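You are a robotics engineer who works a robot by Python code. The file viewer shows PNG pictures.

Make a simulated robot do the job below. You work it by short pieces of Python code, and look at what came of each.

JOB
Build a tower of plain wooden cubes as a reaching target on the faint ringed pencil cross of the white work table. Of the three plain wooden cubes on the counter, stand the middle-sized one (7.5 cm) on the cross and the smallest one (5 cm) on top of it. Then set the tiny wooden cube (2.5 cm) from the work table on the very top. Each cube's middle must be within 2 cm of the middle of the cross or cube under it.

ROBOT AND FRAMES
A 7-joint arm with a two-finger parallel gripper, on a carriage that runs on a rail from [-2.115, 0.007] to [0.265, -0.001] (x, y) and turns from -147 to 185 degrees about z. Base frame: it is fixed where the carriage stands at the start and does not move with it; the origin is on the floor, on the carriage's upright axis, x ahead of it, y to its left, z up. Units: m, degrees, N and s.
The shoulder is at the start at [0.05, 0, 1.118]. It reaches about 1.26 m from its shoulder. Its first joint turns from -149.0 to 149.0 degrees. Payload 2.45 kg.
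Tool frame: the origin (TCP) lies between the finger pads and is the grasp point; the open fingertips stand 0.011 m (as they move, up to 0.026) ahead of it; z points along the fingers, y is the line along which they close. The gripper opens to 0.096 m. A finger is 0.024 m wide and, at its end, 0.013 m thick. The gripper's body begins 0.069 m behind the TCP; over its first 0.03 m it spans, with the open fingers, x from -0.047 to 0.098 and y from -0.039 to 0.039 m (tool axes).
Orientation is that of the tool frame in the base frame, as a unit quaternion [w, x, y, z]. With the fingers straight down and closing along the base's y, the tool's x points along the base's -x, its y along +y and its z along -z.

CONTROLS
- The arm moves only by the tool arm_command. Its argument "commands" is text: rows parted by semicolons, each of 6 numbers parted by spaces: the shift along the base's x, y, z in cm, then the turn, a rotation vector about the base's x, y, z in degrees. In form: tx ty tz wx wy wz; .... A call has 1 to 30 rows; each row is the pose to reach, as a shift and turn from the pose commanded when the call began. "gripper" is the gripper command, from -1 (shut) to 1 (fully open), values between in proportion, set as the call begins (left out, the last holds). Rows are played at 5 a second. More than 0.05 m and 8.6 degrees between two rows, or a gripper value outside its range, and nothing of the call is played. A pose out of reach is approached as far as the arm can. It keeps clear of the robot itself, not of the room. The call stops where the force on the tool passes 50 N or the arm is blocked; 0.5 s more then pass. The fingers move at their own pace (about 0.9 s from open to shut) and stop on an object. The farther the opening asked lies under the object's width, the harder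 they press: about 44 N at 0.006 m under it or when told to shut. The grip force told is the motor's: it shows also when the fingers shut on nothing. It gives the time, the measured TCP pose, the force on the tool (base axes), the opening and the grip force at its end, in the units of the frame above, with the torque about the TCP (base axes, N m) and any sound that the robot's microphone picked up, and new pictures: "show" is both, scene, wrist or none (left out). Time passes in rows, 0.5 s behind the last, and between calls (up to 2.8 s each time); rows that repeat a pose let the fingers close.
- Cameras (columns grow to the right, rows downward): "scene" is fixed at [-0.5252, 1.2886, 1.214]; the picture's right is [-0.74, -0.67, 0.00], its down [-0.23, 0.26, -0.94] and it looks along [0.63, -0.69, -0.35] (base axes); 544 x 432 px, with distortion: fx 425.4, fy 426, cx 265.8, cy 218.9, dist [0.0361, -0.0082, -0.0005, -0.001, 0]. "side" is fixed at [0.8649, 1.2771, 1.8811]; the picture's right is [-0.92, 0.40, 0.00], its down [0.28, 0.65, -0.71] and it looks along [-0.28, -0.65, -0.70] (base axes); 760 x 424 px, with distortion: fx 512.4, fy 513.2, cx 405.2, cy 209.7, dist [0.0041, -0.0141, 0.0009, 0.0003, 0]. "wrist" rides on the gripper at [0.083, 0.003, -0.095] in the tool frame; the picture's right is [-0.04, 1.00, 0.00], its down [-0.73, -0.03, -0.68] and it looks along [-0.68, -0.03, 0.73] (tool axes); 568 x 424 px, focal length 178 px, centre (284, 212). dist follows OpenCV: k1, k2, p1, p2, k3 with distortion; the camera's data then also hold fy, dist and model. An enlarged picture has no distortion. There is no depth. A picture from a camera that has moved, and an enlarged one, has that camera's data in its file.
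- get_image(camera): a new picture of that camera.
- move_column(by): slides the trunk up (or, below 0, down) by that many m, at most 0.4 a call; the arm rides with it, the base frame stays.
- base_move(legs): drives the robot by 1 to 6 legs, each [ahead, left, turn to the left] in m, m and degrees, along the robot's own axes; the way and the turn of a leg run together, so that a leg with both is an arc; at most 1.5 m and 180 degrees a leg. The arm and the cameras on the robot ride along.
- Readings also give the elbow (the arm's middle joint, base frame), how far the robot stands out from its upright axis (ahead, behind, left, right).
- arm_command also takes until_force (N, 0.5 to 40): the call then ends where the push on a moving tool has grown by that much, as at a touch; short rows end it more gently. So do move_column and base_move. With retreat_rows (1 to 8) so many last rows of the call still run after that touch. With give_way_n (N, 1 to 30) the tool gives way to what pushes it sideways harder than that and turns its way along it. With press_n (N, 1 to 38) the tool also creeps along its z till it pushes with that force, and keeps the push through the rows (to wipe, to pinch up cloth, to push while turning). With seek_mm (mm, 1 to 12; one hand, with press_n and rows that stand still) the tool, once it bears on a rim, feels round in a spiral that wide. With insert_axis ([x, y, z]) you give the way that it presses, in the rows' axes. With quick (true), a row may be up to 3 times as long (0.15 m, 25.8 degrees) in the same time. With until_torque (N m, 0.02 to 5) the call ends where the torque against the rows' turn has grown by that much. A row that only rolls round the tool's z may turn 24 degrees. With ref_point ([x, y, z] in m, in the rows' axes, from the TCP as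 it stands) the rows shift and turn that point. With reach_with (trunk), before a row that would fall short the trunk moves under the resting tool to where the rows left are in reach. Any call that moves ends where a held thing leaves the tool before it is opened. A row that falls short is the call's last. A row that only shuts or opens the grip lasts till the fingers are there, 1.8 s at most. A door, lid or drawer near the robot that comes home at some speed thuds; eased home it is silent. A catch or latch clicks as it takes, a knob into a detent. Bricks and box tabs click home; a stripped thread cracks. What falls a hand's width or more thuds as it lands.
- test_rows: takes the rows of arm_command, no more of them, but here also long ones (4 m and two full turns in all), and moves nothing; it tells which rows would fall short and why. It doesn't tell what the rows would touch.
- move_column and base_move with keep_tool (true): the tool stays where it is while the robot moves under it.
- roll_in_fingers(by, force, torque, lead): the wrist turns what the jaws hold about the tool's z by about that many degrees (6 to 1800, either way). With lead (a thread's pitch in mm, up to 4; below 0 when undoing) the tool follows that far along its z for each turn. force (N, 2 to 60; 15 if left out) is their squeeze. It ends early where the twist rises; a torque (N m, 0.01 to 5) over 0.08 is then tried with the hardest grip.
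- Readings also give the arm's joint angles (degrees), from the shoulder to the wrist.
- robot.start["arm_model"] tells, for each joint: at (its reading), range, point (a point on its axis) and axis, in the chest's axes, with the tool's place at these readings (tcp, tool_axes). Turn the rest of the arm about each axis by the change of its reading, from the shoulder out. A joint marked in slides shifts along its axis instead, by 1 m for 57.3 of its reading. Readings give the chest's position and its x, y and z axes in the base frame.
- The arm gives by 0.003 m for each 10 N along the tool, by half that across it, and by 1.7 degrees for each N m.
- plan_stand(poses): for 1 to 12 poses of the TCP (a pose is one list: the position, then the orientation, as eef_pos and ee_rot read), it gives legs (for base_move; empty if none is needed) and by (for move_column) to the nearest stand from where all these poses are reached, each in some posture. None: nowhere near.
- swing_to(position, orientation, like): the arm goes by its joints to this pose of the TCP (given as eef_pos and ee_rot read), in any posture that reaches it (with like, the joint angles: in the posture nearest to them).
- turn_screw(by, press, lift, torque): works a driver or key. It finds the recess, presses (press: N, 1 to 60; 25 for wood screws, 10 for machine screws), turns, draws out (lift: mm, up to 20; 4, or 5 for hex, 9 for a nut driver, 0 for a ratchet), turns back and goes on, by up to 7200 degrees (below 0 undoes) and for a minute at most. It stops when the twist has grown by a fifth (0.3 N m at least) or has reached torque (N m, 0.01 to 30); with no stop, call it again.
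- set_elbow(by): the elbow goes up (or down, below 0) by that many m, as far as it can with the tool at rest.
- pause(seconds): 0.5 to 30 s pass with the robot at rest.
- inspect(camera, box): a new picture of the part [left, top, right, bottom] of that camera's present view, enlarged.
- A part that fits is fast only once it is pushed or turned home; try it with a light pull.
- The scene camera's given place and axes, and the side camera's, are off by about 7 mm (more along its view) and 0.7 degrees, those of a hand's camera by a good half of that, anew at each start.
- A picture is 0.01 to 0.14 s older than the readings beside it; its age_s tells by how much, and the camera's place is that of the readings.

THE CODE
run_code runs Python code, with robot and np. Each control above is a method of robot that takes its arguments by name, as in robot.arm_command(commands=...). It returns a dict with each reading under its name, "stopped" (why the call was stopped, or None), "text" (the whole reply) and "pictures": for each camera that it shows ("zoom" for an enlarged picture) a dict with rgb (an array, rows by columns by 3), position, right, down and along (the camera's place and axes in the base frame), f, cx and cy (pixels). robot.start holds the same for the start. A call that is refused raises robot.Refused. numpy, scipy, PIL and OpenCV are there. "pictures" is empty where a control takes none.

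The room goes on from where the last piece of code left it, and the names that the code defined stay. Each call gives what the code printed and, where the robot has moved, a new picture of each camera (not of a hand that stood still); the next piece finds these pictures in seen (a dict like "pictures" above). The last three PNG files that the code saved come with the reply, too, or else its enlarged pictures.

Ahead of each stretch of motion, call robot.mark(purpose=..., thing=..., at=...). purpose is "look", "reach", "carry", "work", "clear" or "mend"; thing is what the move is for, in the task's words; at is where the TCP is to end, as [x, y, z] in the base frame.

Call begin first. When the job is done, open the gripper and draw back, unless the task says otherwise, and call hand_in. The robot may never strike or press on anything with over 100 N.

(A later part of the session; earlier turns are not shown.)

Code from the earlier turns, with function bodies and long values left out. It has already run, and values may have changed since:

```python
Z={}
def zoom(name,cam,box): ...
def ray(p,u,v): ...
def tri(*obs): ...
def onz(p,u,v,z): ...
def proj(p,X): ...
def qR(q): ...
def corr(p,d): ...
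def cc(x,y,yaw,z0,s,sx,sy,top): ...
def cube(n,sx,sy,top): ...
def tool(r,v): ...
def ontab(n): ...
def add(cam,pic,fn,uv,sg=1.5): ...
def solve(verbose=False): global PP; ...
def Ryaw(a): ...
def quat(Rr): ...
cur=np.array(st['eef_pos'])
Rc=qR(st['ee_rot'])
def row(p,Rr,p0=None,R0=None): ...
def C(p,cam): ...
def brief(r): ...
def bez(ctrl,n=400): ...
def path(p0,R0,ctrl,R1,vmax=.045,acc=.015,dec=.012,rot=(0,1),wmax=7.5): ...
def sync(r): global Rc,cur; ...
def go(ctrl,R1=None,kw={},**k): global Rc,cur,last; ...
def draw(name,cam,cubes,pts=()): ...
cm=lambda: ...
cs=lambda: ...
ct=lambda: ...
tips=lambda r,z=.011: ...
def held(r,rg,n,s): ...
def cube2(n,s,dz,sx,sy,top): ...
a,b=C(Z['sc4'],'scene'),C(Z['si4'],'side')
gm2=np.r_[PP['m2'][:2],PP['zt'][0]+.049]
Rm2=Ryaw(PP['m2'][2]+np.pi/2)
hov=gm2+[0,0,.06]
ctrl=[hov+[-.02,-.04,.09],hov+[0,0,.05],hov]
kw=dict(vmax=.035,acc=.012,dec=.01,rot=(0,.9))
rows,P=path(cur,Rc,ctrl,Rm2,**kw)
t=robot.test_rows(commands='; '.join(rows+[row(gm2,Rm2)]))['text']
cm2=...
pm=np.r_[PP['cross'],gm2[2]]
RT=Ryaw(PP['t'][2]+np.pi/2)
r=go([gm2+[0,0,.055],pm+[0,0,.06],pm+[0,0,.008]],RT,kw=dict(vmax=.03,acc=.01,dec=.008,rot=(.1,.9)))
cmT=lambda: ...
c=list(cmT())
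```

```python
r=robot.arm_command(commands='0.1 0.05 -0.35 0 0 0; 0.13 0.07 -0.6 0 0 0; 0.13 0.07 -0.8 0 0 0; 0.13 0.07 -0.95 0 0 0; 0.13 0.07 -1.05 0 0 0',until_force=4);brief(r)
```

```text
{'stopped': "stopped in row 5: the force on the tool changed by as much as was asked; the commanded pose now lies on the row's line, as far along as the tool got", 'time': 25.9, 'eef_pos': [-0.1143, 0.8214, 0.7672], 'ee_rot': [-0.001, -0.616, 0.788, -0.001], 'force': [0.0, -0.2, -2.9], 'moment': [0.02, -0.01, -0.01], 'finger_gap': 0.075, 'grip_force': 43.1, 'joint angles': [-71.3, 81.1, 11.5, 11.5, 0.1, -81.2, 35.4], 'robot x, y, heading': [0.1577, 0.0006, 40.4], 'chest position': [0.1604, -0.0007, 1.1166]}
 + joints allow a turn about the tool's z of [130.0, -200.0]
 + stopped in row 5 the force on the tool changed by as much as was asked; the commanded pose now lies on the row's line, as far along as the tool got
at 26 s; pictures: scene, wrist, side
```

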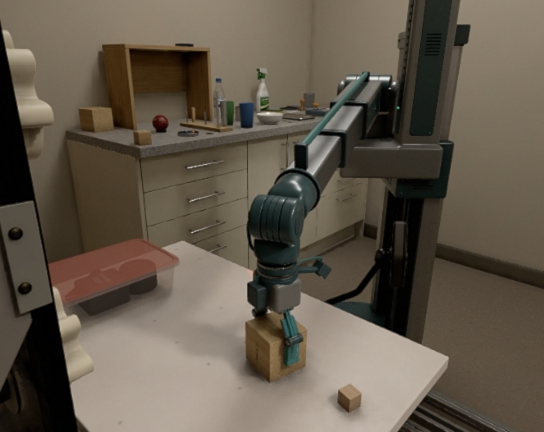

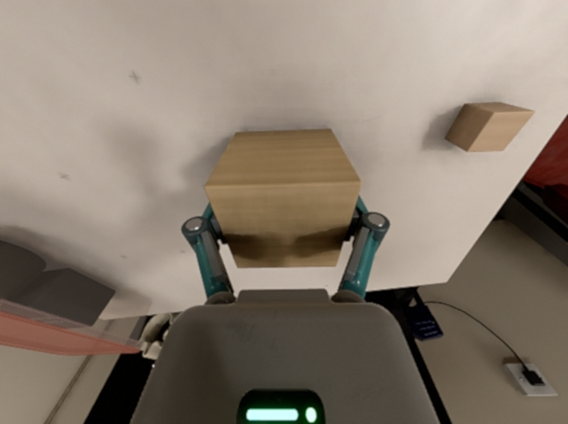

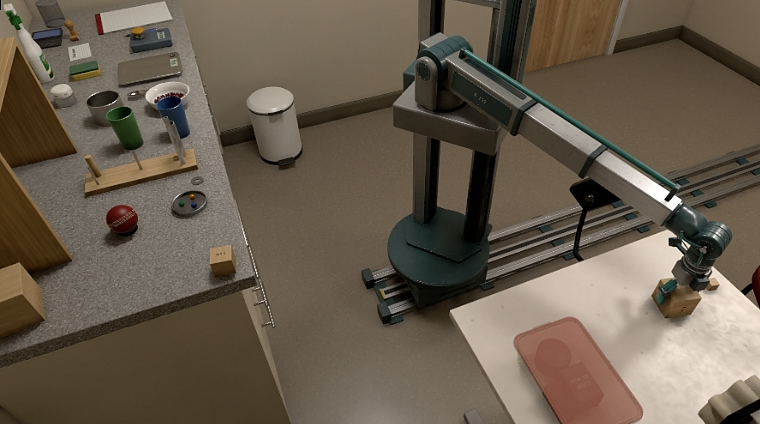

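```python
cur=np.array([pm[0]+.0013,pm[1]+.0007,.767]);Rc=RT
up=cur+[0.012,-.005,.085]
robot.mark(purpose='clear',thing='middle-sized wooden cube (7.5 cm)',at=up.tolist())
r=robot.arm_command(commands='0 0 0 0 0 0',gripper=1);brief(r)
assert r['finger_gap']>.09
r=go([cur+[0,0,.04],cur+[0,0,.07],up],kw=dict(vmax=.035,acc=.018,dec=.03))
gs=np.r_[PP['s'][:2],PP['zc'][0]+.033]
Rs=Ryaw(PP['s'][2])
hov=gs+[0,0,.055]
ctrl=[up+[.1,-.04,.14],hov+[-.2,.09,.10],hov+[0,0,.07],hov]
kw=dict(vmax=.048,acc=.02,dec=.014,rot=(0,.92))
rows,P=path(cur,Rc,ctrl,Rs,**kw);print(len(rows),P)
t=robot.test_rows(commands='; '.join(rows[:30]))['text'];print(t)
if t.startswith('every') and len(rows)<=30 and not r['stopped']:
    robot.mark(purpose='reach',thing='smallest wooden cube (5 cm)',at=gs.tolist())
    r=go(ctrl,Rs,kw=kw)
    zoom('w8','wrist',[150,30,430,240]);draw('w8','wrist',[cs()],tips(r))
    zoom('sc8','scene',[220,295,380,423]);draw('sc8','scene',[cmT(),ct()])
    zoom('si8','side',[620,250,750,325]);draw('si8','side',[cmT(),ct()])
```

```text
{'stopped': None, 'time': 26.7, 'eef_pos': [-0.1144, 0.8216, 0.7672], 'ee_rot': [-0.001, -0.616, 0.788, -0.001], 'force': [-0.1, 0.0, -0.2], 'moment': [0.0, 0.02, 0.0], 'finger_gap': 0.0961, 'grip_force': 0.0, 'joint angles': [-71.3, 81.0, 11.5, 11.5, 0.1, -81.2, 35.4], 'robot x, y, heading': [0.1577, 0.0006, 40.4], 'chest position': [0.1604, -0.0008, 1.1167]}
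 + mean force [-0.01, 0.17, -0.79]
 + joints allow a turn about the tool's z of [130.0, -200.0]
4 rows; aim [-0.1024  0.818   0.852 ]
{'stopped': None, 'time': 28.0, 'eef_pos': [-0.1018, 0.8163, 0.8526], 'ee_rot': [-0.001, -0.616, 0.788, -0.001], 'force': [-0.8, -0.1, -0.3], 'moment': [0.01, -0.01, 0.02], 'finger_gap': 0.0961, 'grip_force': 0.1, 'joint angles': [-70.7, 86.7, 10.9, 10.9, 0.2, -86.8, 34.8], 'robot x, y, heading': [0.1577, 0.0006, 40.4], 'chest position': [0.1604, -0.0008, 1.1167]}
 + joints allow a turn about the tool's z of [130.0, -200.0]
28 [[-0.0938  0.8146  0.8621]
 [-0.0692  0.8047  0.8822]
 [-0.0306  0.7892  0.9041]
 [ 0.0098  0.7729  0.9219]
 [ 0.0511  0.7563  0.9372]
 [ 0.0929  0.7395  0.9507]
 [ 0.135   0.7225  0.9628]
 [ 0.1774  0.7053  0.9739]
 [ 0.22    0.6881  0.984 ]
 [ 0.2627  0.6708  0.9933]
 [ 0.3056  0.6534  1.0019]
 [ 0.3485  0.6359  1.0098]
 [ 0.3916  0.6184  1.017 ]
 [ 0.4347  0.6008  1.0237]
 [ 0.4779  0.5831  1.0297]
 [ 0.5211  0.5654  1.0351]
 [ 0.5644  0.5476  1.0398]
 [ 0.6078  0.5298  1.0438]
 [ 0.6512  0.5119  1.0471]
 [ 0.6946  0.494   1.0494]
 [ 0.738   0.4759  1.0508]
 [ 0.7814  0.4579  1.0508]
 [ 0.8248  0.4397  1.049 ]
 [ 0.8679  0.4215  1.0446]
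 [ 0.9103  0.4035  1.0353]
 [ 0.94    0.3907  1.0207]
 [ 0.9521  0.3854  1.0036]
 [ 0.9532  0.3849  0.9955]]
every row is in reach
28 rows; aim [0.9532 0.3849 0.9955]
{'stopped': None, 'time': 33.9, 'eef_pos': [0.9536, 0.3838, 0.9947], 'ee_rot': [-0.001, 0.081, 0.997, -0.001], 'force': [0.1, -0.7, -0.7], 'moment': [0.02, -0.03, -0.03], 'finger_gap': 0.0961, 'grip_force': 0.0, 'joint angles': [15.3, 96.4, 10.9, 10.9, 0.0, -96.6, 34.2], 'robot x, y, heading': [0.1577, 0.0006, 40.4], 'chest position': [0.1605, -0.0008, 1.1167]}
 + joints allow a turn about the tool's z of [130.0, -200.0]
w8 (424, 568, 3) {'position': array([0.8721, 0.3999, 1.0914]), 'right': array([ 0.1995,  0.9799, -0.0018]), 'down': array([ 0.7208, -0.1455,  0.6778]), 'along': array([ 0.6639, -0.1366, -0.7353]), 'f': 359.7, 'cx': 271.9, 'cy': 367.5, 'age_s': 0.131}
sc8 (435, 544, 3) {'position': array([-0.5252,  1.2886,  1.214 ]), 'right': array([-0.7412, -0.6713,  0.    ]), 'down': array([-0.2349,  0.2593, -0.9368]), 'along': array([ 0.6288, -0.6944, -0.3499]), 'f': 1449.9, 'cx': 155.6, 'cy': -256.4, 'age_s': 0.125}
si8 (422, 760, 3) {'position': array([0.8649, 1.2771, 1.8811]), 'right': array([-0.9173,  0.3983,  0.    ]), 'down': array([ 0.2806,  0.6463, -0.7097]), 'along': array([-0.2826, -0.6509, -0.7045]), 'f': 2882.5, 'cx': -1194.0, 'cy': -225.3, 'age_s': 0.123}
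at 34 s; pictures: scene, wrist, side, w8.png, sc8.png, si8.png
```

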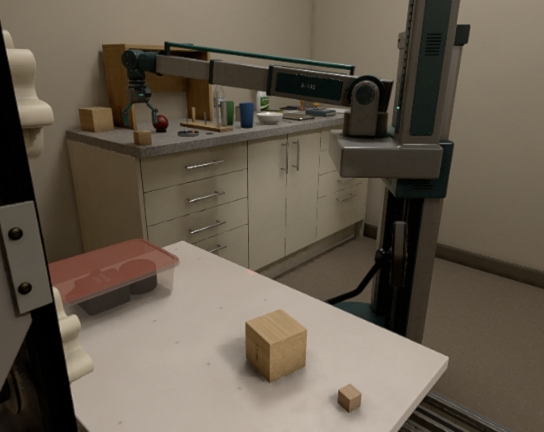

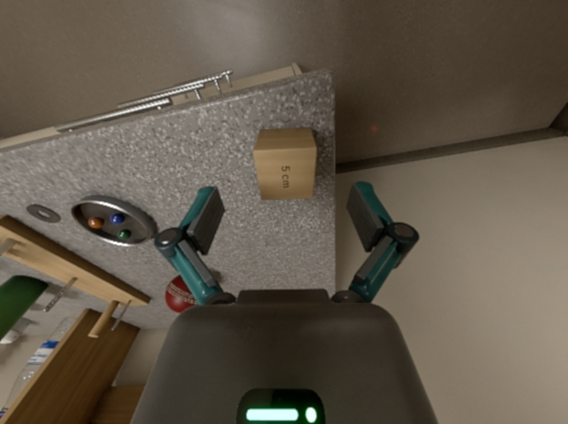

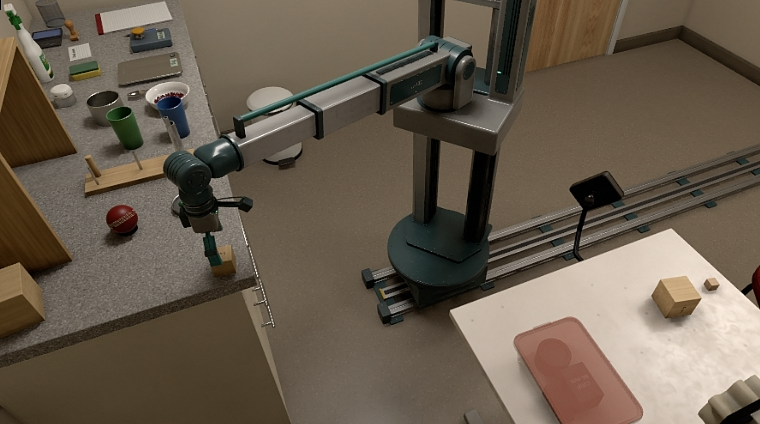

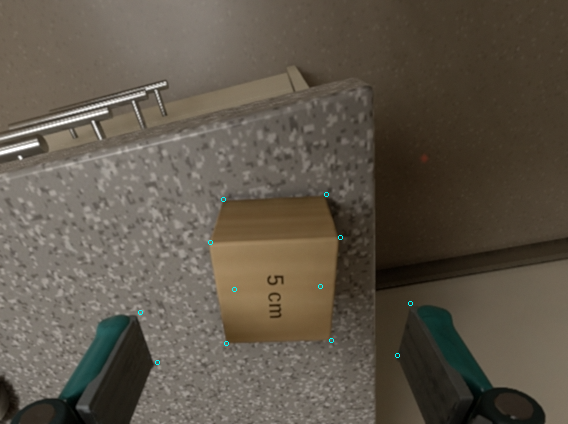

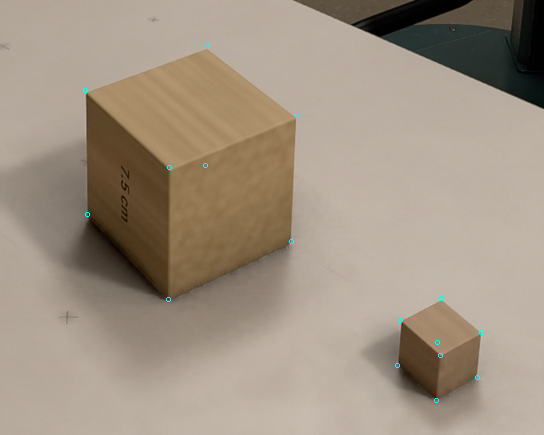

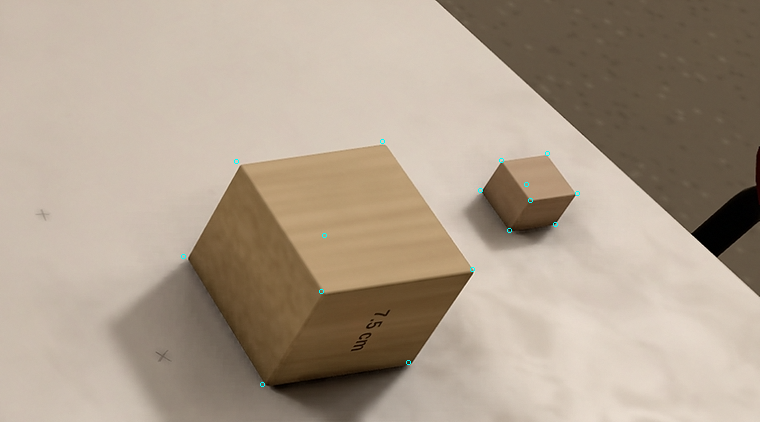

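```python
r=go([gs],kw=dict(vmax=.02,acc=.012,dec=.008),gripper=0.65)
if not r['stopped'] and np.linalg.norm(r['force'])<4:
    r=robot.arm_command(commands='0 0 0 0 0 0',gripper=-1);brief(r);r_gs=r
    zoom('w9','wrist',[150,100,430,310]);draw('w9','wrist',[cs()])
    zoom('si9','side',[150,205,290,290]);draw('si9','side',[cs()],tips(r))
```

```text
5 rows; aim [0.9532 0.3849 0.9405]
{'stopped': None, 'time': 35.3, 'eef_pos': [0.9525, 0.3828, 0.9404], 'ee_rot': [-0.001, 0.081, 0.997, -0.001], 'force': [0.7, 0.6, -0.7], 'moment': [0.04, 0.0, 0.01], 'finger_gap': 0.0788, 'grip_force': 0.0, 'joint angles': [15.3, 92.7, 10.7, 10.7, 0.0, -92.9, 34.2], 'robot x, y, heading': [0.1577, 0.0006, 40.4], 'chest position': [0.1604, -0.0008, 1.1167]}
 + joints allow a turn about the tool's z of [130.0, -200.0]
{'stopped': None, 'time': 36.5, 'eef_pos': [0.9526, 0.3831, 0.9405], 'ee_rot': [-0.001, 0.081, 0.997, -0.001], 'force': [0.6, -0.5, 0.5], 'moment': [-0.02, 0.0, 0.02], 'finger_gap': 0.0502, 'grip_force': 43.4, 'joint angles': [15.3, 92.7, 10.7, 10.7, 0.0, -92.8, 34.3], 'robot x, y, heading': [0.1577, 0.0006, 40.4], 'chest position': [0.1604, -0.0008, 1.1167]}
 + mean force [0.09, 0.49, 0.15]
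 + joints allow a turn about the tool's z of [130.0, -200.0]
w9 (424, 568, 3) {'position': array([0.8726, 0.4003, 1.0365]), 'right': array([ 0.2005,  0.9796, -0.003 ]), 'down': array([ 0.7197, -0.1453,  0.6789]), 'along': array([ 0.6646, -0.1383, -0.7342]), 'f': 359.7, 'cx': 271.9, 'cy': 226.1, 'age_s': 0.122}
si9 (422, 760, 3) {'position': array([0.8649, 1.2771, 1.8811]), 'right': array([-0.9173,  0.3983,  0.    ]), 'down': array([ 0.2806,  0.6463, -0.7097]), 'along': array([-0.2826, -0.6509, -0.7045]), 'f': 2544.7, 'cx': 1299.8, 'cy': 23.8, 'age_s': 0.115}
at 37 s; pictures: scene, wrist, side, w9.png, si9.png
```

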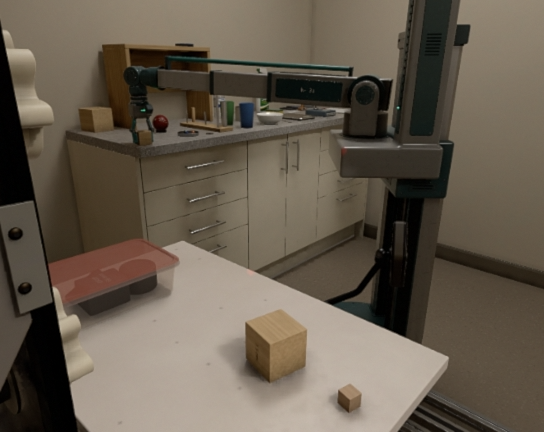

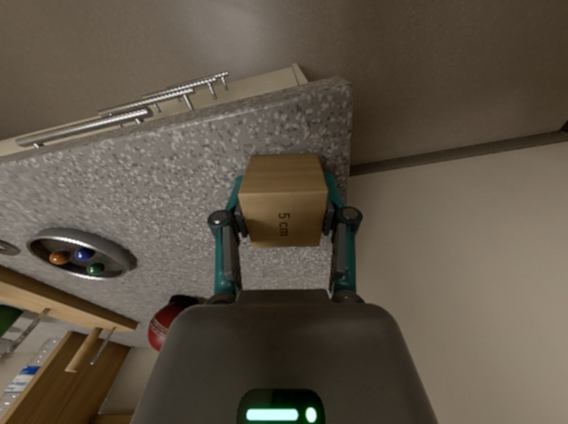

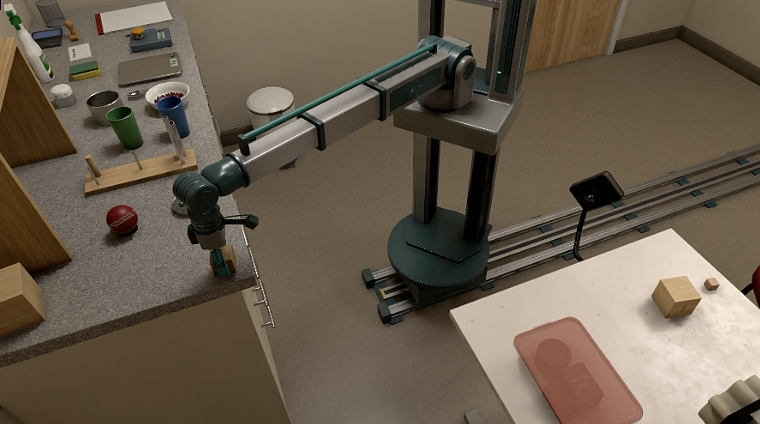

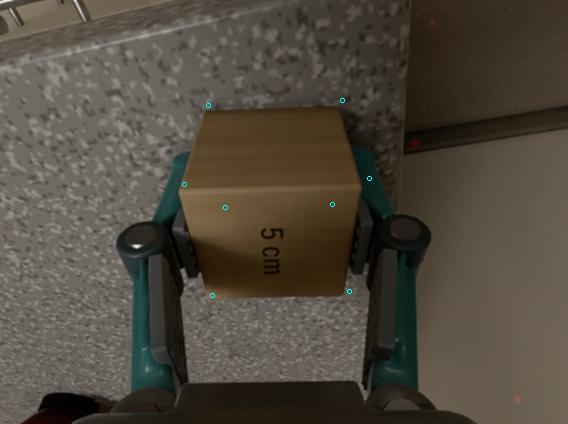

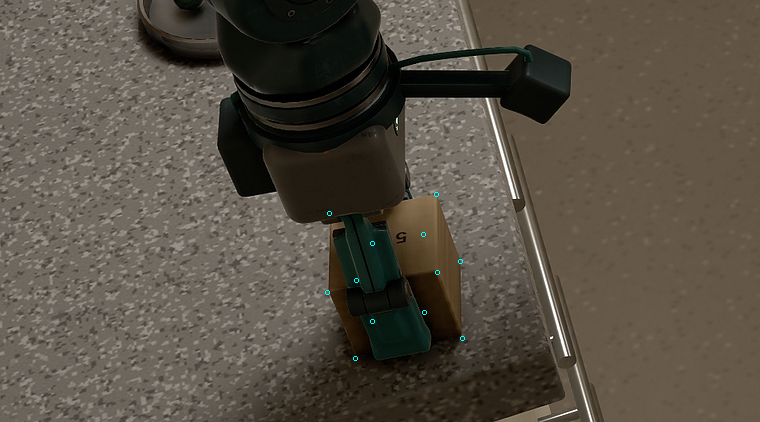

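```python
ps=np.r_[PP['cross']+[0,.001],PP['zt'][0]+.075+.033]
robot.mark(purpose='carry',thing='smallest wooden cube (5 cm)',at=ps.tolist())
hov=ps+[0,0,.012]
ctrl=[gs+[0,0,.09],gs+[-.12,.05,.07],[.15,.72,.92],hov+[0,0,.10],hov]
kw=dict(vmax=.0485,acc=.016,dec=.012,rot=(.04,.92))
rows,P=path(cur,Rc,ctrl,RT,**kw);print(len(rows),P)
t=robot.test_rows(commands='; '.join(rows[:30]))['text'];print(t)
if t.startswith('every') and len(rows)<=30:
    r=go(ctrl,RT,kw=kw)
    csT=lambda dz=0:(*PP['cross'],PP['t'][2],PP['zt'][0]+.075+dz,.05)
    zoom('sc10','scene',[200,255,360,383]);draw('sc10','scene',[cmT(),csT(.012)])
    zoom('si10','side',[620,240,755,320]);draw('si10','side',[cmT(),csT(.012)])
```

```text
29 [[ 0.9524  0.3852  0.9513]
 [ 0.9398  0.3905  0.9732]
 [ 0.9037  0.4055  0.9874]
 [ 0.8604  0.4235  0.992 ]
 [ 0.817   0.4416  0.9926]
 [ 0.7735  0.4596  0.9914]
 [ 0.73    0.4776  0.9891]
 [ 0.6866  0.4956  0.9862]
 [ 0.6431  0.5136  0.9829]
 [ 0.5997  0.5315  0.9792]
 [ 0.5563  0.5495  0.9753]
 [ 0.513   0.5674  0.9713]
 [ 0.4696  0.5853  0.9671]
 [ 0.4262  0.6031  0.9627]
 [ 0.3828  0.6209  0.9583]
 [ 0.3395  0.6388  0.9537]
 [ 0.2961  0.6565  0.9489]
 [ 0.2527  0.6743  0.944 ]
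 [ 0.2094  0.692   0.9389]
 [ 0.1661  0.7097  0.9336]
 [ 0.1228  0.7273  0.9278]
 [ 0.0795  0.7449  0.9216]
 [ 0.0364  0.7624  0.9145]
 [-0.0066  0.7797  0.906 ]
 [-0.0491  0.7968  0.8949]
 [-0.0855  0.8114  0.8802]
 [-0.1079  0.8202  0.8622]
 [-0.1151  0.8231  0.8455]
 [-0.1157  0.8233  0.8385]]
every row is in reach
29 rows; aim [-0.1157  0.8233  0.8385]
{'stopped': None, 'time': 42.7, 'eef_pos': [-0.1155, 0.8214, 0.838], 'ee_rot': [-0.001, -0.616, 0.788, -0.002], 'force': [0.0, 0.2, -1.3], 'moment': [0.02, 0.0, 0.0], 'finger_gap': 0.0502, 'grip_force': 43.7, 'joint angles': [-71.4, 85.7, 11.2, 11.2, 0.1, -85.9, 35.7], 'robot x, y, heading': [0.1577, 0.0006, 40.4], 'chest position': [0.1604, -0.0007, 1.1167]}
 + joints allow a turn about the tool's z of [130.0, -200.0]
sc10 (435, 544, 3) {'position': array([-0.5252,  1.2886,  1.214 ]), 'right': array([-0.7412, -0.6713,  0.    ]), 'down': array([-0.2349,  0.2593, -0.9368]), 'along': array([ 0.6288, -0.6944, -0.3499]), 'f': 1448.4, 'cx': 223.7, 'cy': -121.5, 'age_s': 0.131}
si10 (422, 760, 3) {'position': array([0.8649, 1.2771, 1.8811]), 'right': array([-0.9173,  0.3983,  0.    ]), 'down': array([ 0.2806,  0.6463, -0.7097]), 'along': array([-0.2826, -0.6509, -0.7045]), 'f': 2703.1, 'cx': -1109.4, 'cy': -158.8, 'age_s': 0.129}
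at 43 s; pictures: scene, wrist, side, sc10.png, si10.png
```

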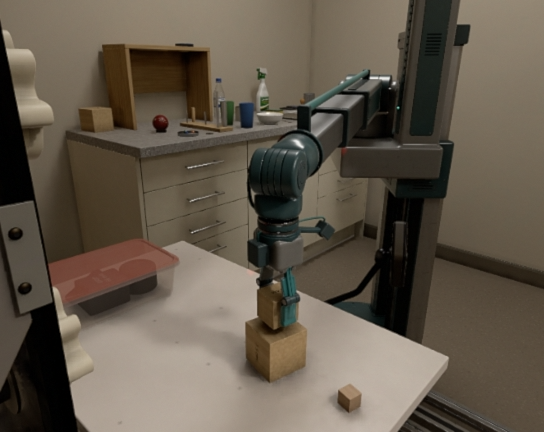

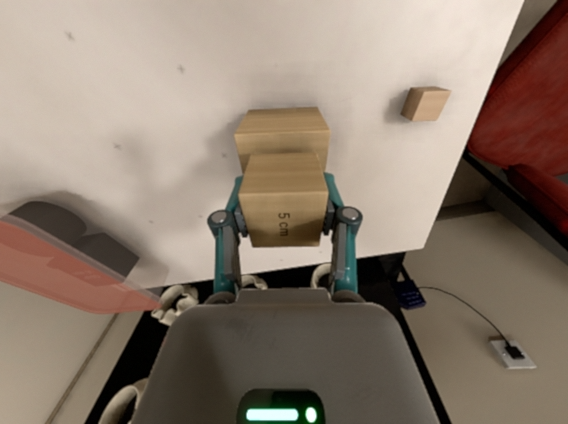

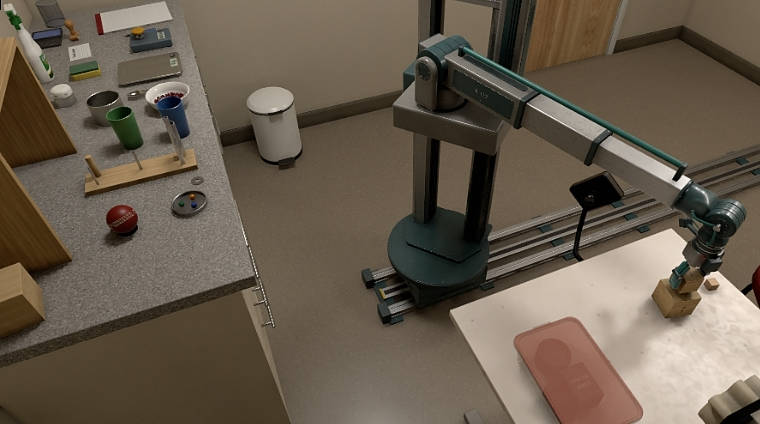

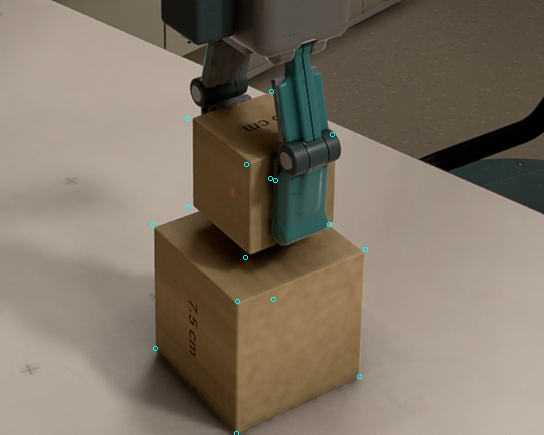

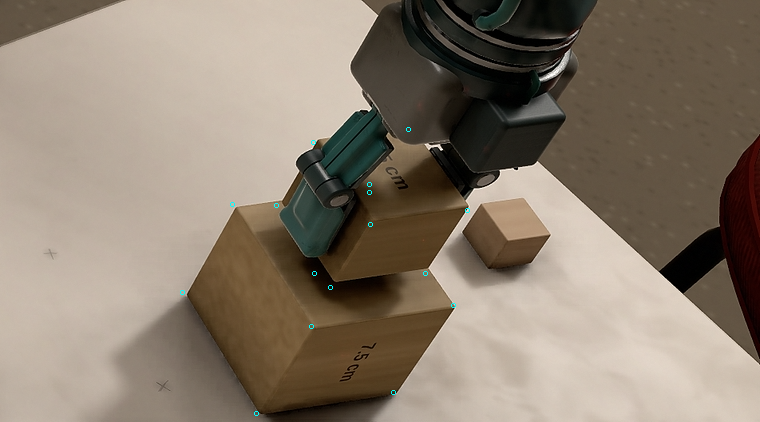

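```python
r=robot.arm_command(commands='0.04 0.12 -0.45 0 0 0; 0.06 0.2 -0.8 0 0 0; 0.06 0.2 -1.05 0 0 0; 0.06 0.2 -1.2 0 0 0; 0.06 0.2 -1.32 0 0 0; 0.06 0.2 -1.44 0 0 0; 0.06 0.2 -1.55 0 0 0',until_force=3);brief(r)
```

```text
{'stopped': "stopped in row 7: the force on the tool changed by as much as was asked; the commanded pose now lies on the row's line, as far along as the tool got", 'time': 44.8, 'eef_pos': [-0.1154, 0.8241, 0.8258], 'ee_rot': [-0.001, -0.616, 0.788, -0.002], 'force': [-0.3, -0.3, 0.5], 'moment': [0.04, -0.04, -0.01], 'finger_gap': 0.0502, 'grip_force': 43.7, 'joint angles': [-71.3, 84.9, 11.3, 11.3, 0.0, -85.1, 35.5], 'robot x, y, heading': [0.1577, 0.0006, 40.4], 'chest position': [0.1604, -0.0008, 1.1167]}
 + joints allow a turn about the tool's z of [130.0, -200.0]
 + stopped in row 7 the force on the tool changed by as much as was asked; the commanded pose now lies on the row's line, as far along as the tool got
at 45 s; pictures: scene, wrist, side
```

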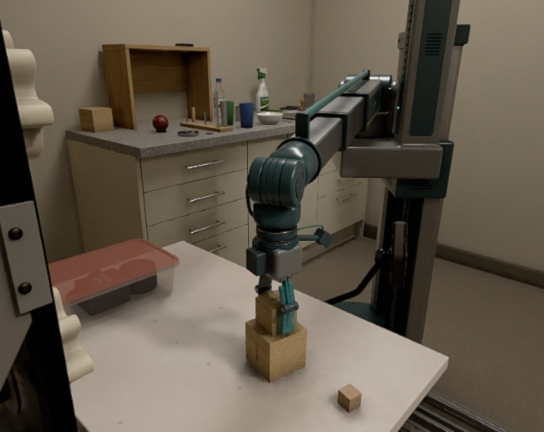

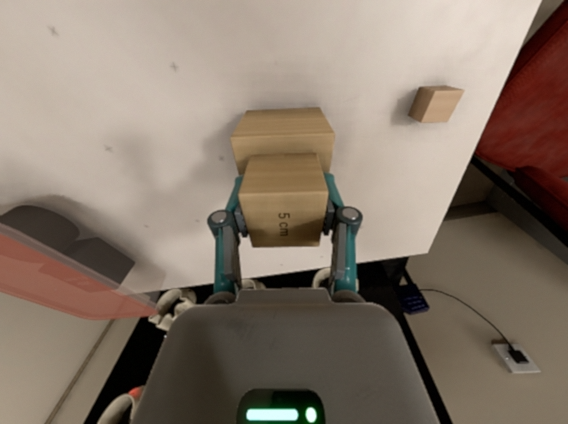

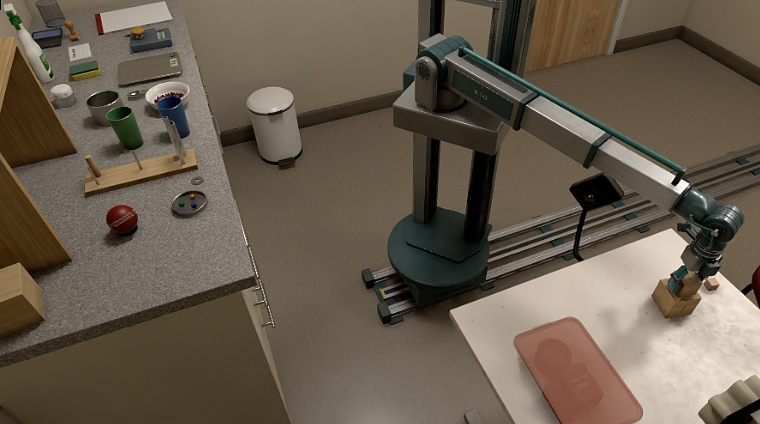

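```python
cur=np.array([ps[0]+.0006,ps[1]+.002,.826]);Rc=RT;ps_cmd=cur.copy()
up=cur+[-.004,0,.06]
robot.mark(purpose='clear',thing='smallest wooden cube (5 cm)',at=up.tolist())
r=robot.arm_command(commands='0 0 0 0 0 0',gripper=0.55);brief(r)
assert r['finger_gap']>.068
r=go([cur+[0,0,.045],up],kw=dict(vmax=.03,acc=.016,dec=.03))
gt=np.r_[PP['t'][:2]+[0,.001],PP['zt'][0]+.030]
hov=gt+[0,0,.04]
ctrl=[up+[-.03,0,.025],[gt[0],gt[1],.93],hov+[0,0,.06],hov]
kw=dict(vmax=.035,acc=.018,dec=.01)
rows,P=path(cur,Rc,ctrl,RT,**kw);print(len(rows),P)
t=robot.test_rows(commands='; '.join(rows+[row(gt,RT)]))['text'];print(t)
ok=all(p[2]>.88 for p in P if p[0]>-.22)
if t.startswith('every') and ok and not r['stopped']:
    robot.mark(purpose='reach',thing='tiny wooden cube (2.5 cm)',at=gt.tolist())
    r=go(ctrl,RT,kw=kw,gripper=0.1)
    zoom('w11','wrist',[150,60,430,270]);draw('w11','wrist',[ct()],tips(r,.024))
    zoom('sc11','scene',[225,280,405,424]);draw('sc11','scene',[cmT(),csT(),ct()],tips(r,.024))
```

```text
{'stopped': None, 'time': 45.5, 'eef_pos': [-0.1154, 0.824, 0.8258], 'ee_rot': [-0.001, -0.616, 0.788, -0.002], 'force': [-0.2, 1.0, -0.4], 'moment': [0.03, 0.01, -0.01], 'finger_gap': 0.0741, 'grip_force': 0.1, 'joint angles': [-71.3, 84.9, 11.3, 11.3, 0.0, -85.1, 35.5], 'robot x, y, heading': [0.1577, 0.0006, 40.4], 'chest position': [0.1604, -0.0008, 1.1167]}
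 + mean force [0.43, -0.49, 0.2]
 + joints allow a turn about the tool's z of [130.0, -200.0]
4 rows; aim [-0.1191  0.8253  0.886 ]
{'stopped': None, 'time': 46.8, 'eef_pos': [-0.1184, 0.8242, 0.8854], 'ee_rot': [-0.001, -0.616, 0.788, -0.002], 'force': [0.3, 0.3, -0.4], 'moment': [0.04, 0.0, 0.04], 'finger_gap': 0.0741, 'grip_force': 0.0, 'joint angles': [-71.6, 88.9, 11.3, 11.3, 0.0, -89.1, 35.8], 'robot x, y, heading': [0.1577, 0.0006, 40.4], 'chest position': [0.1604, -0.0008, 1.1167]}
 + joints allow a turn about the tool's z of [130.0, -200.0]
9 [[-0.1296  0.8252  0.8927]
 [-0.1582  0.8245  0.9021]
 [-0.1926  0.8234  0.9037]
 [-0.2252  0.8223  0.8932]
 [-0.2488  0.8215  0.8684]
 [-0.2596  0.8211  0.8358]
 [-0.262   0.821   0.8102]
 [-0.2623  0.821   0.7944]
 [-0.2623  0.821   0.7885]]
every row is in reach
9 rows; aim [-0.2623  0.821   0.7885]
{'stopped': None, 'time': 49.0, 'eef_pos': [-0.2614, 0.8201, 0.7893], 'ee_rot': [-0.001, -0.616, 0.788, -0.002], 'force': [0.4, -0.8, -0.1], 'moment': [0.0, 0.0, 0.02], 'finger_gap': 0.0531, 'grip_force': 0.1, 'joint angles': [-80.0, 83.0, 13.2, 13.2, 0.1, -83.2, 44.3], 'robot x, y, heading': [0.1577, 0.0006, 40.4], 'chest position': [0.1604, -0.0007, 1.1167]}
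 + joints allow a turn about the tool's z of [120.0, -210.0]
w11 (424, 568, 3) {'position': array([-0.2858,  0.7404,  0.8855]), 'right': array([-0.9598,  0.2805, -0.0016]), 'down': array([0.2053, 0.7061, 0.6777]), 'along': array([ 0.1912,  0.6501, -0.7353]), 'f': 359.7, 'cx': 271.9, 'cy': 306.9, 'age_s': 0.134}
sc11 (435, 544, 3) {'position': array([-0.5252,  1.2886,  1.214 ]), 'right': array([-0.7412, -0.6713,  0.    ]), 'down': array([-0.2349,  0.2593, -0.9368]), 'along': array([ 0.6288, -0.6944, -0.3499]), 'f': 1288.9, 'cx': 123.4, 'cy': -182.7, 'age_s': 0.128}
at 49 s; pictures: scene, wrist, side, w11.png, sc11.png
```

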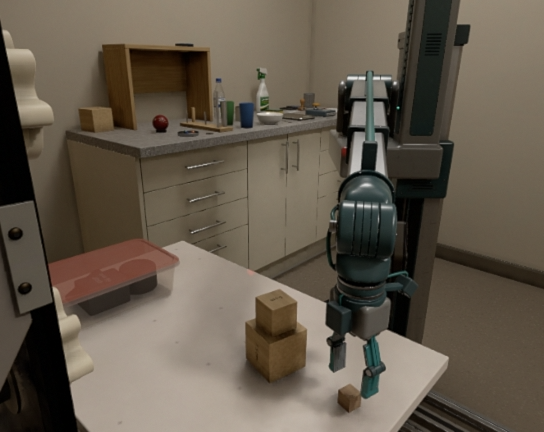

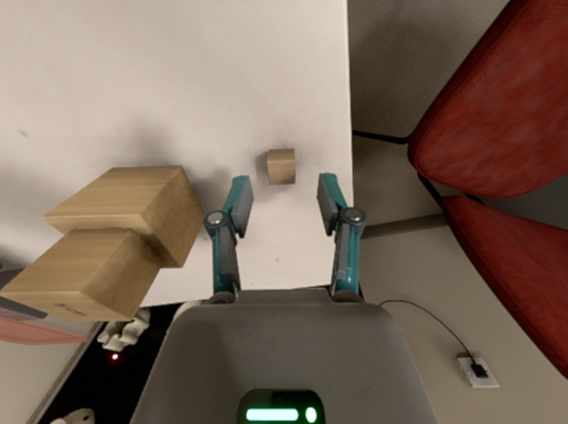

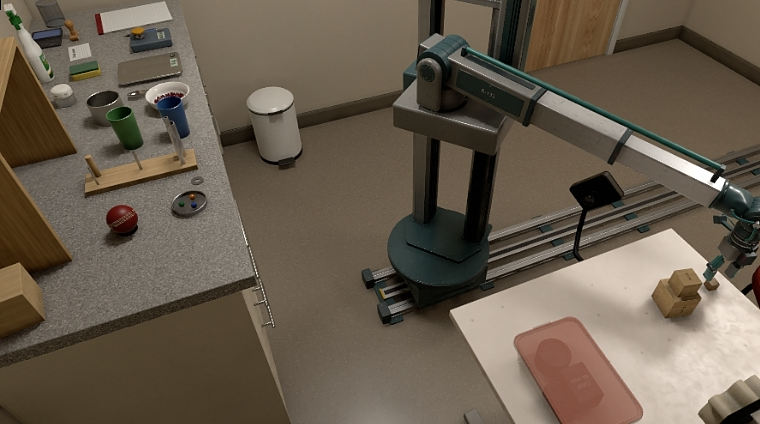

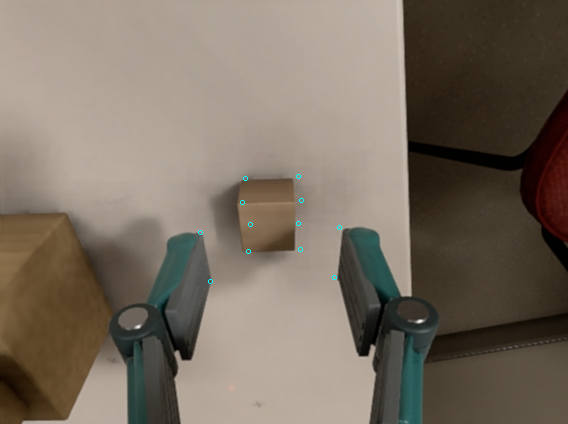

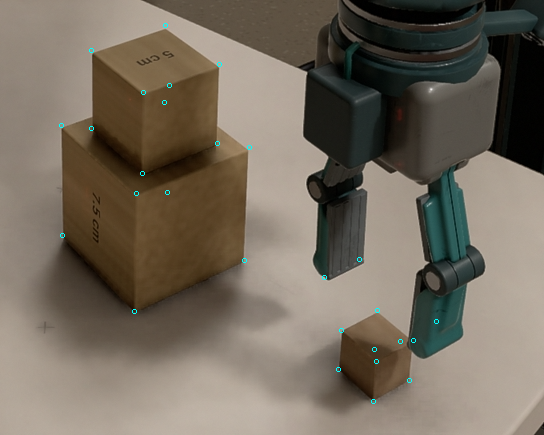

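```python
gt=gt+[.0028,-.0005,0]
r=go([gt+[0,0,.02],gt],kw=dict(vmax=.016,acc=.012,dec=.006))
if not r['stopped'] and np.linalg.norm(r['force'])<4:
    r=robot.arm_command(commands='0 0 0 0 0 0',gripper=-1);brief(r);r_gt=r
    zoom('w12','wrist',[200,120,370,247]);draw('w12','wrist',[ct()])
    zoom('sc12','scene',[305,345,405,425]);draw('sc12','scene',[ct()],tips(r,.026))
```

```text
5 rows; aim [-0.2595  0.8205  0.7485]
{'stopped': None, 'time': 50.4, 'eef_pos': [-0.2594, 0.8187, 0.7473], 'ee_rot': [-0.001, -0.616, 0.788, -0.002], 'force': [-0.3, -0.1, 1.2], 'moment': [0.01, 0.0, 0.01], 'finger_gap': 0.0531, 'grip_force': 0.0, 'joint angles': [-79.9, 80.4, 13.3, 13.3, 0.1, -80.6, 44.2], 'robot x, y, heading': [0.1577, 0.0006, 40.4], 'chest position': [0.1604, -0.0007, 1.1167]}
 + joints allow a turn about the tool's z of [120.0, -210.0]
{'stopped': None, 'time': 51.3, 'eef_pos': [-0.2594, 0.8187, 0.7472], 'ee_rot': [-0.001, -0.616, 0.788, -0.002], 'force': [0.3, 0.4, 0.3], 'moment': [-0.02, 0.01, 0.01], 'finger_gap': 0.0254, 'grip_force': 44.1, 'joint angles': [-79.9, 80.4, 13.3, 13.3, 0.1, -80.6, 44.2], 'robot x, y, heading': [0.1577, 0.0006, 40.4], 'chest position': [0.1604, -0.0008, 1.1167]}
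 + mean force [-0.14, -0.27, -0.39]
 + joints allow a turn about the tool's z of [120.0, -210.0]
w12 (424, 568, 3) {'position': array([-0.2837,  0.7403,  0.8423]), 'right': array([-0.9598,  0.2807, -0.0024]), 'down': array([0.2049, 0.7065, 0.6774]), 'along': array([ 0.1918,  0.6496, -0.7357]), 'f': 594.7, 'cx': 280.7, 'cy': 307.1, 'age_s': 0.11}
sc12 (435, 544, 3) {'position': array([-0.5252,  1.2886,  1.214 ]), 'right': array([-0.7412, -0.6713,  0.    ]), 'down': array([-0.2349,  0.2593, -0.9368]), 'along': array([ 0.6288, -0.6944, -0.3499]), 'f': 2324.8, 'cx': -213.1, 'cy': -682.9, 'age_s': 0.104}
at 51 s; pictures: scene, wrist, side, w12.png, sc12.png
```

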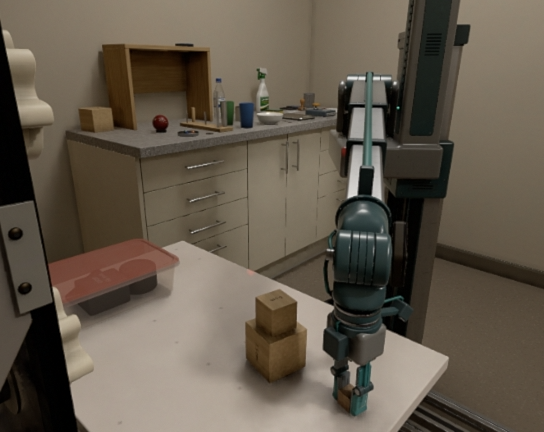

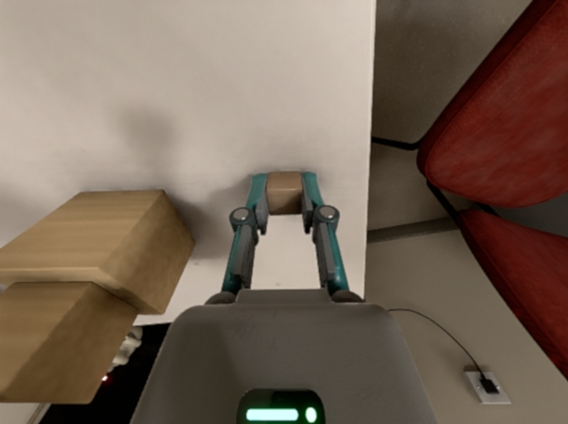

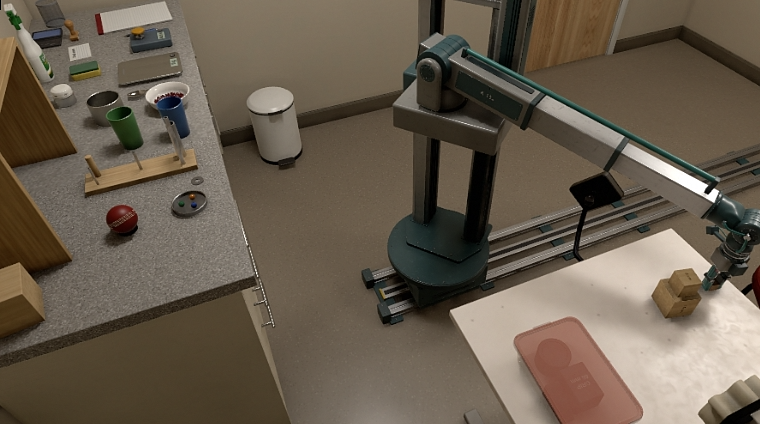

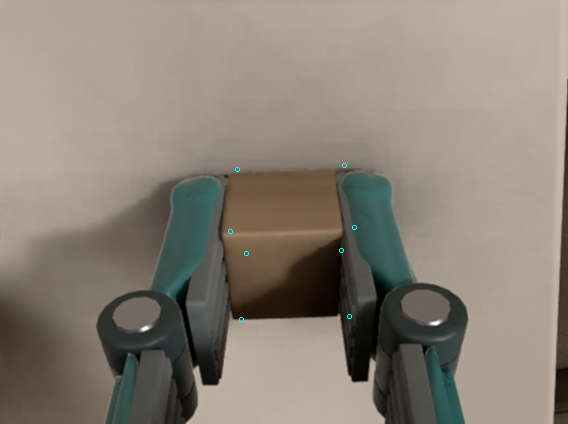

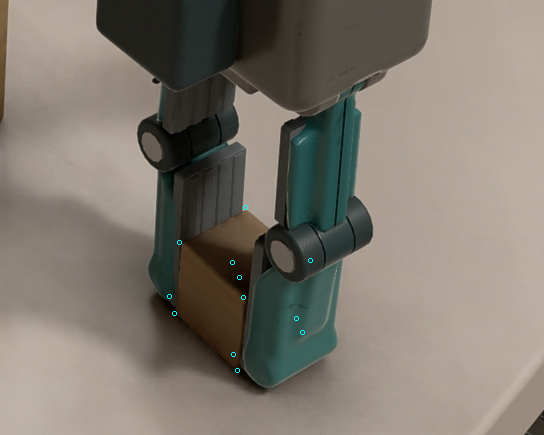

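```python
pt=np.array([-.1152,.8238,gt[2]+.125])
robot.mark(purpose='carry',thing='tiny wooden cube (2.5 cm)',at=pt.tolist())
hov=pt+[0,0,.009]
ctrl=[gt+[0,0,.12],gt+[0,0,.215],hov+[-.005,0,.065],hov]
kw=dict(vmax=.033,acc=.014,dec=.008)
rows,P=path(cur,Rc,ctrl,RT,**kw);print(len(rows),P)
ok=all(p[2]>pt[2]+.02 for p in P if -.21<p[0]<-.125)
if ok:
    r=go(ctrl,RT,kw=kw)
    ctT=lambda dz=0:(*PP['cross'],PP['t'][2],PP['zt'][0]+.125+dz,.025)
    zoom('sc13','scene',[215,245,335,341]);draw('sc13','scene',[csT(),ctT(.009)])
    zoom('si13','side',[635,240,745,302]);draw('si13','side',[csT(),ctT(.009)])
```

```text
13 [[-0.2595  0.8205  0.7576]
 [-0.2594  0.8205  0.7796]
 [-0.2583  0.8205  0.8101]
 [-0.2551  0.8206  0.8404]
 [-0.2481  0.8208  0.8701]
 [-0.235   0.8211  0.8975]
 [-0.2134  0.8216  0.9188]
 [-0.1848  0.8223  0.9287]
 [-0.1547  0.8229  0.9257]
 [-0.1315  0.8235  0.913 ]
 [-0.1196  0.8237  0.8981]
 [-0.1158  0.8238  0.8869]
 [-0.1152  0.8238  0.8825]]
13 rows; aim [-0.1152  0.8238  0.8825]
{'stopped': None, 'time': 54.5, 'eef_pos': [-0.1148, 0.8214, 0.8824], 'ee_rot': [-0.001, -0.616, 0.788, -0.002], 'force': [0.3, 0.0, 0.1], 'moment': [-0.01, 0.0, -0.01], 'finger_gap': 0.0246, 'grip_force': 44.1, 'joint angles': [-71.4, 88.7, 11.2, 11.2, 0.0, -88.9, 35.6], 'robot x, y, heading': [0.1577, 0.0006, 40.4], 'chest position': [0.1604, -0.0008, 1.1167]}
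 + joints allow a turn about the tool's z of [130.0, -200.0]
sc13 (435, 544, 3) {'position': array([-0.5252,  1.2886,  1.214 ]), 'right': array([-0.7412, -0.6713,  0.    ]), 'down': array([-0.2349,  0.2593, -0.9368]), 'along': array([ 0.6288, -0.6944, -0.3499]), 'f': 1930.2, 'cx': 230.2, 'cy': -117.5, 'age_s': 0.111}
si13 (422, 760, 3) {'position': array([0.8649, 1.2771, 1.8811]), 'right': array([-0.9173,  0.3983,  0.    ]), 'down': array([ 0.2806,  0.6463, -0.7097]), 'along': array([-0.2826, -0.6509, -0.7045]), 'f': 3489.3, 'cx': -1559.2, 'cy': -205.0, 'age_s': 0.109}
at 54 s; pictures: scene, wrist, side, sc13.png, si13.png
```

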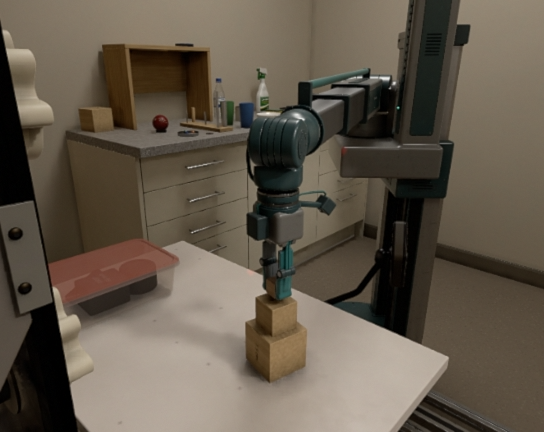

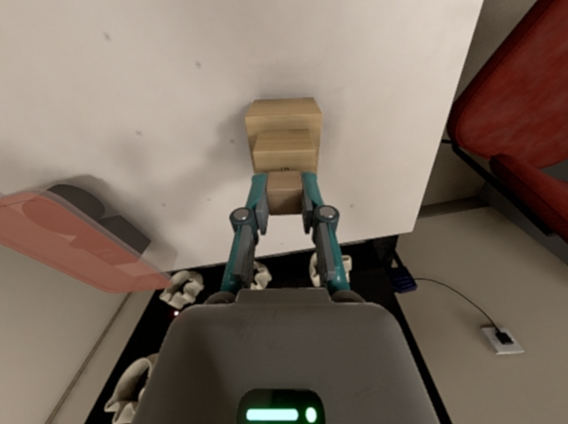

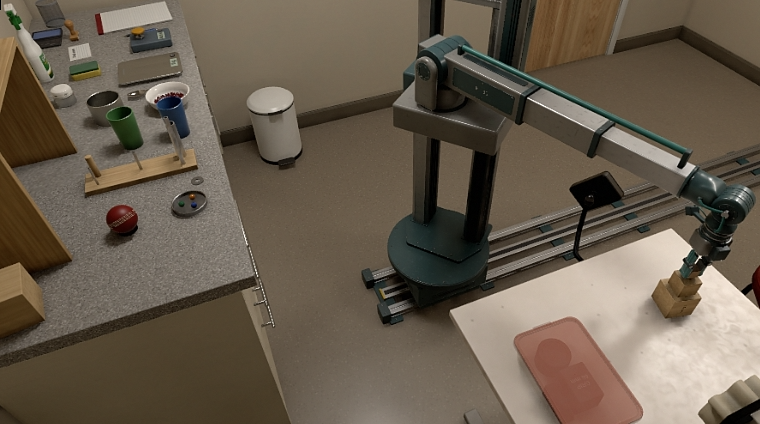

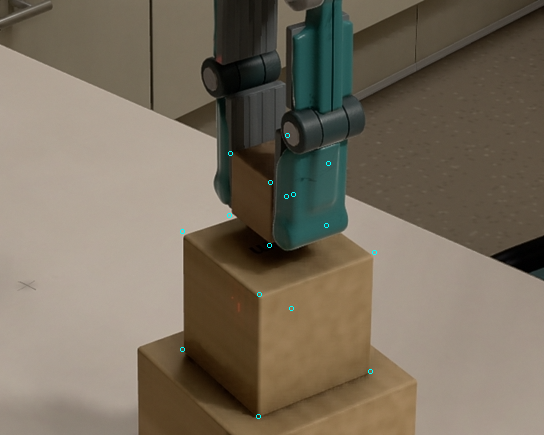

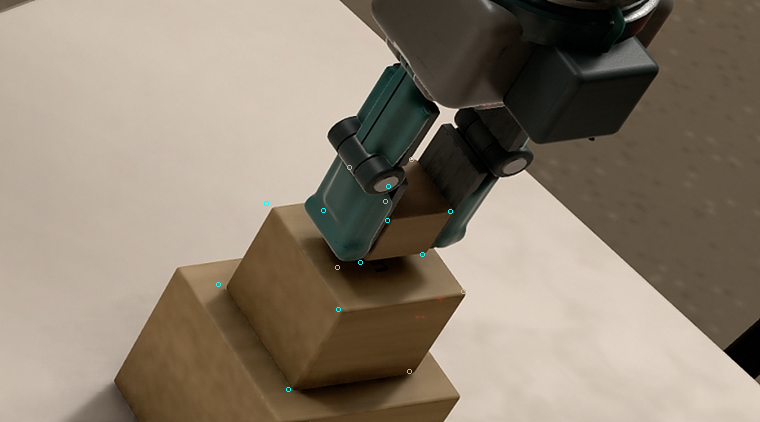

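```python
r=robot.arm_command(commands='0 0.08 -0.4 0 0 0; 0 0.12 -0.7 0 0 0; 0 0.12 -0.9 0 0 0; 0 0.12 -1.03 0 0 0; 0 0.12 -1.14 0 0 0; 0 0.12 -1.24 0 0 0; 0 0.12 -1.32 0 0 0',until_force=2.5);brief(r)
zoom('sc14','scene',[235,255,315,319])
```

```text
{'stopped': "stopped in row 6: the force on the tool changed by as much as was asked; the commanded pose now lies on the row's line, as far along as the tool got", 'time': 56.1, 'eef_pos': [-0.114, 0.8231, 0.8719], 'ee_rot': [-0.001, -0.616, 0.788, -0.002], 'force': [0.2, -0.5, 0.4], 'moment': [0.02, 0.0, -0.01], 'finger_gap': 0.0246, 'grip_force': 43.8, 'joint angles': [-71.3, 88.1, 11.3, 11.3, 0.0, -88.3, 35.6], 'robot x, y, heading': [0.1577, 0.0006, 40.4], 'chest position': [0.1604, -0.0008, 1.1167]}
 + joints allow a turn about the tool's z of [130.0, -200.0]
 + stopped in row 6 the force on the tool changed by as much as was asked; the commanded pose now lies on the row's line, as far along as the tool got
sc14 (435, 544, 3) {'position': array([-0.5252,  1.2886,  1.214 ]), 'right': array([-0.7412, -0.6713,  0.    ]), 'down': array([-0.2349,  0.2593, -0.9368]), 'along': array([ 0.6288, -0.6944, -0.3499]), 'f': 2892.4, 'cx': 209.4, 'cy': -244.3, 'age_s': 0.133}
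at 56 s; pictures: scene, wrist, side, sc14.png
```

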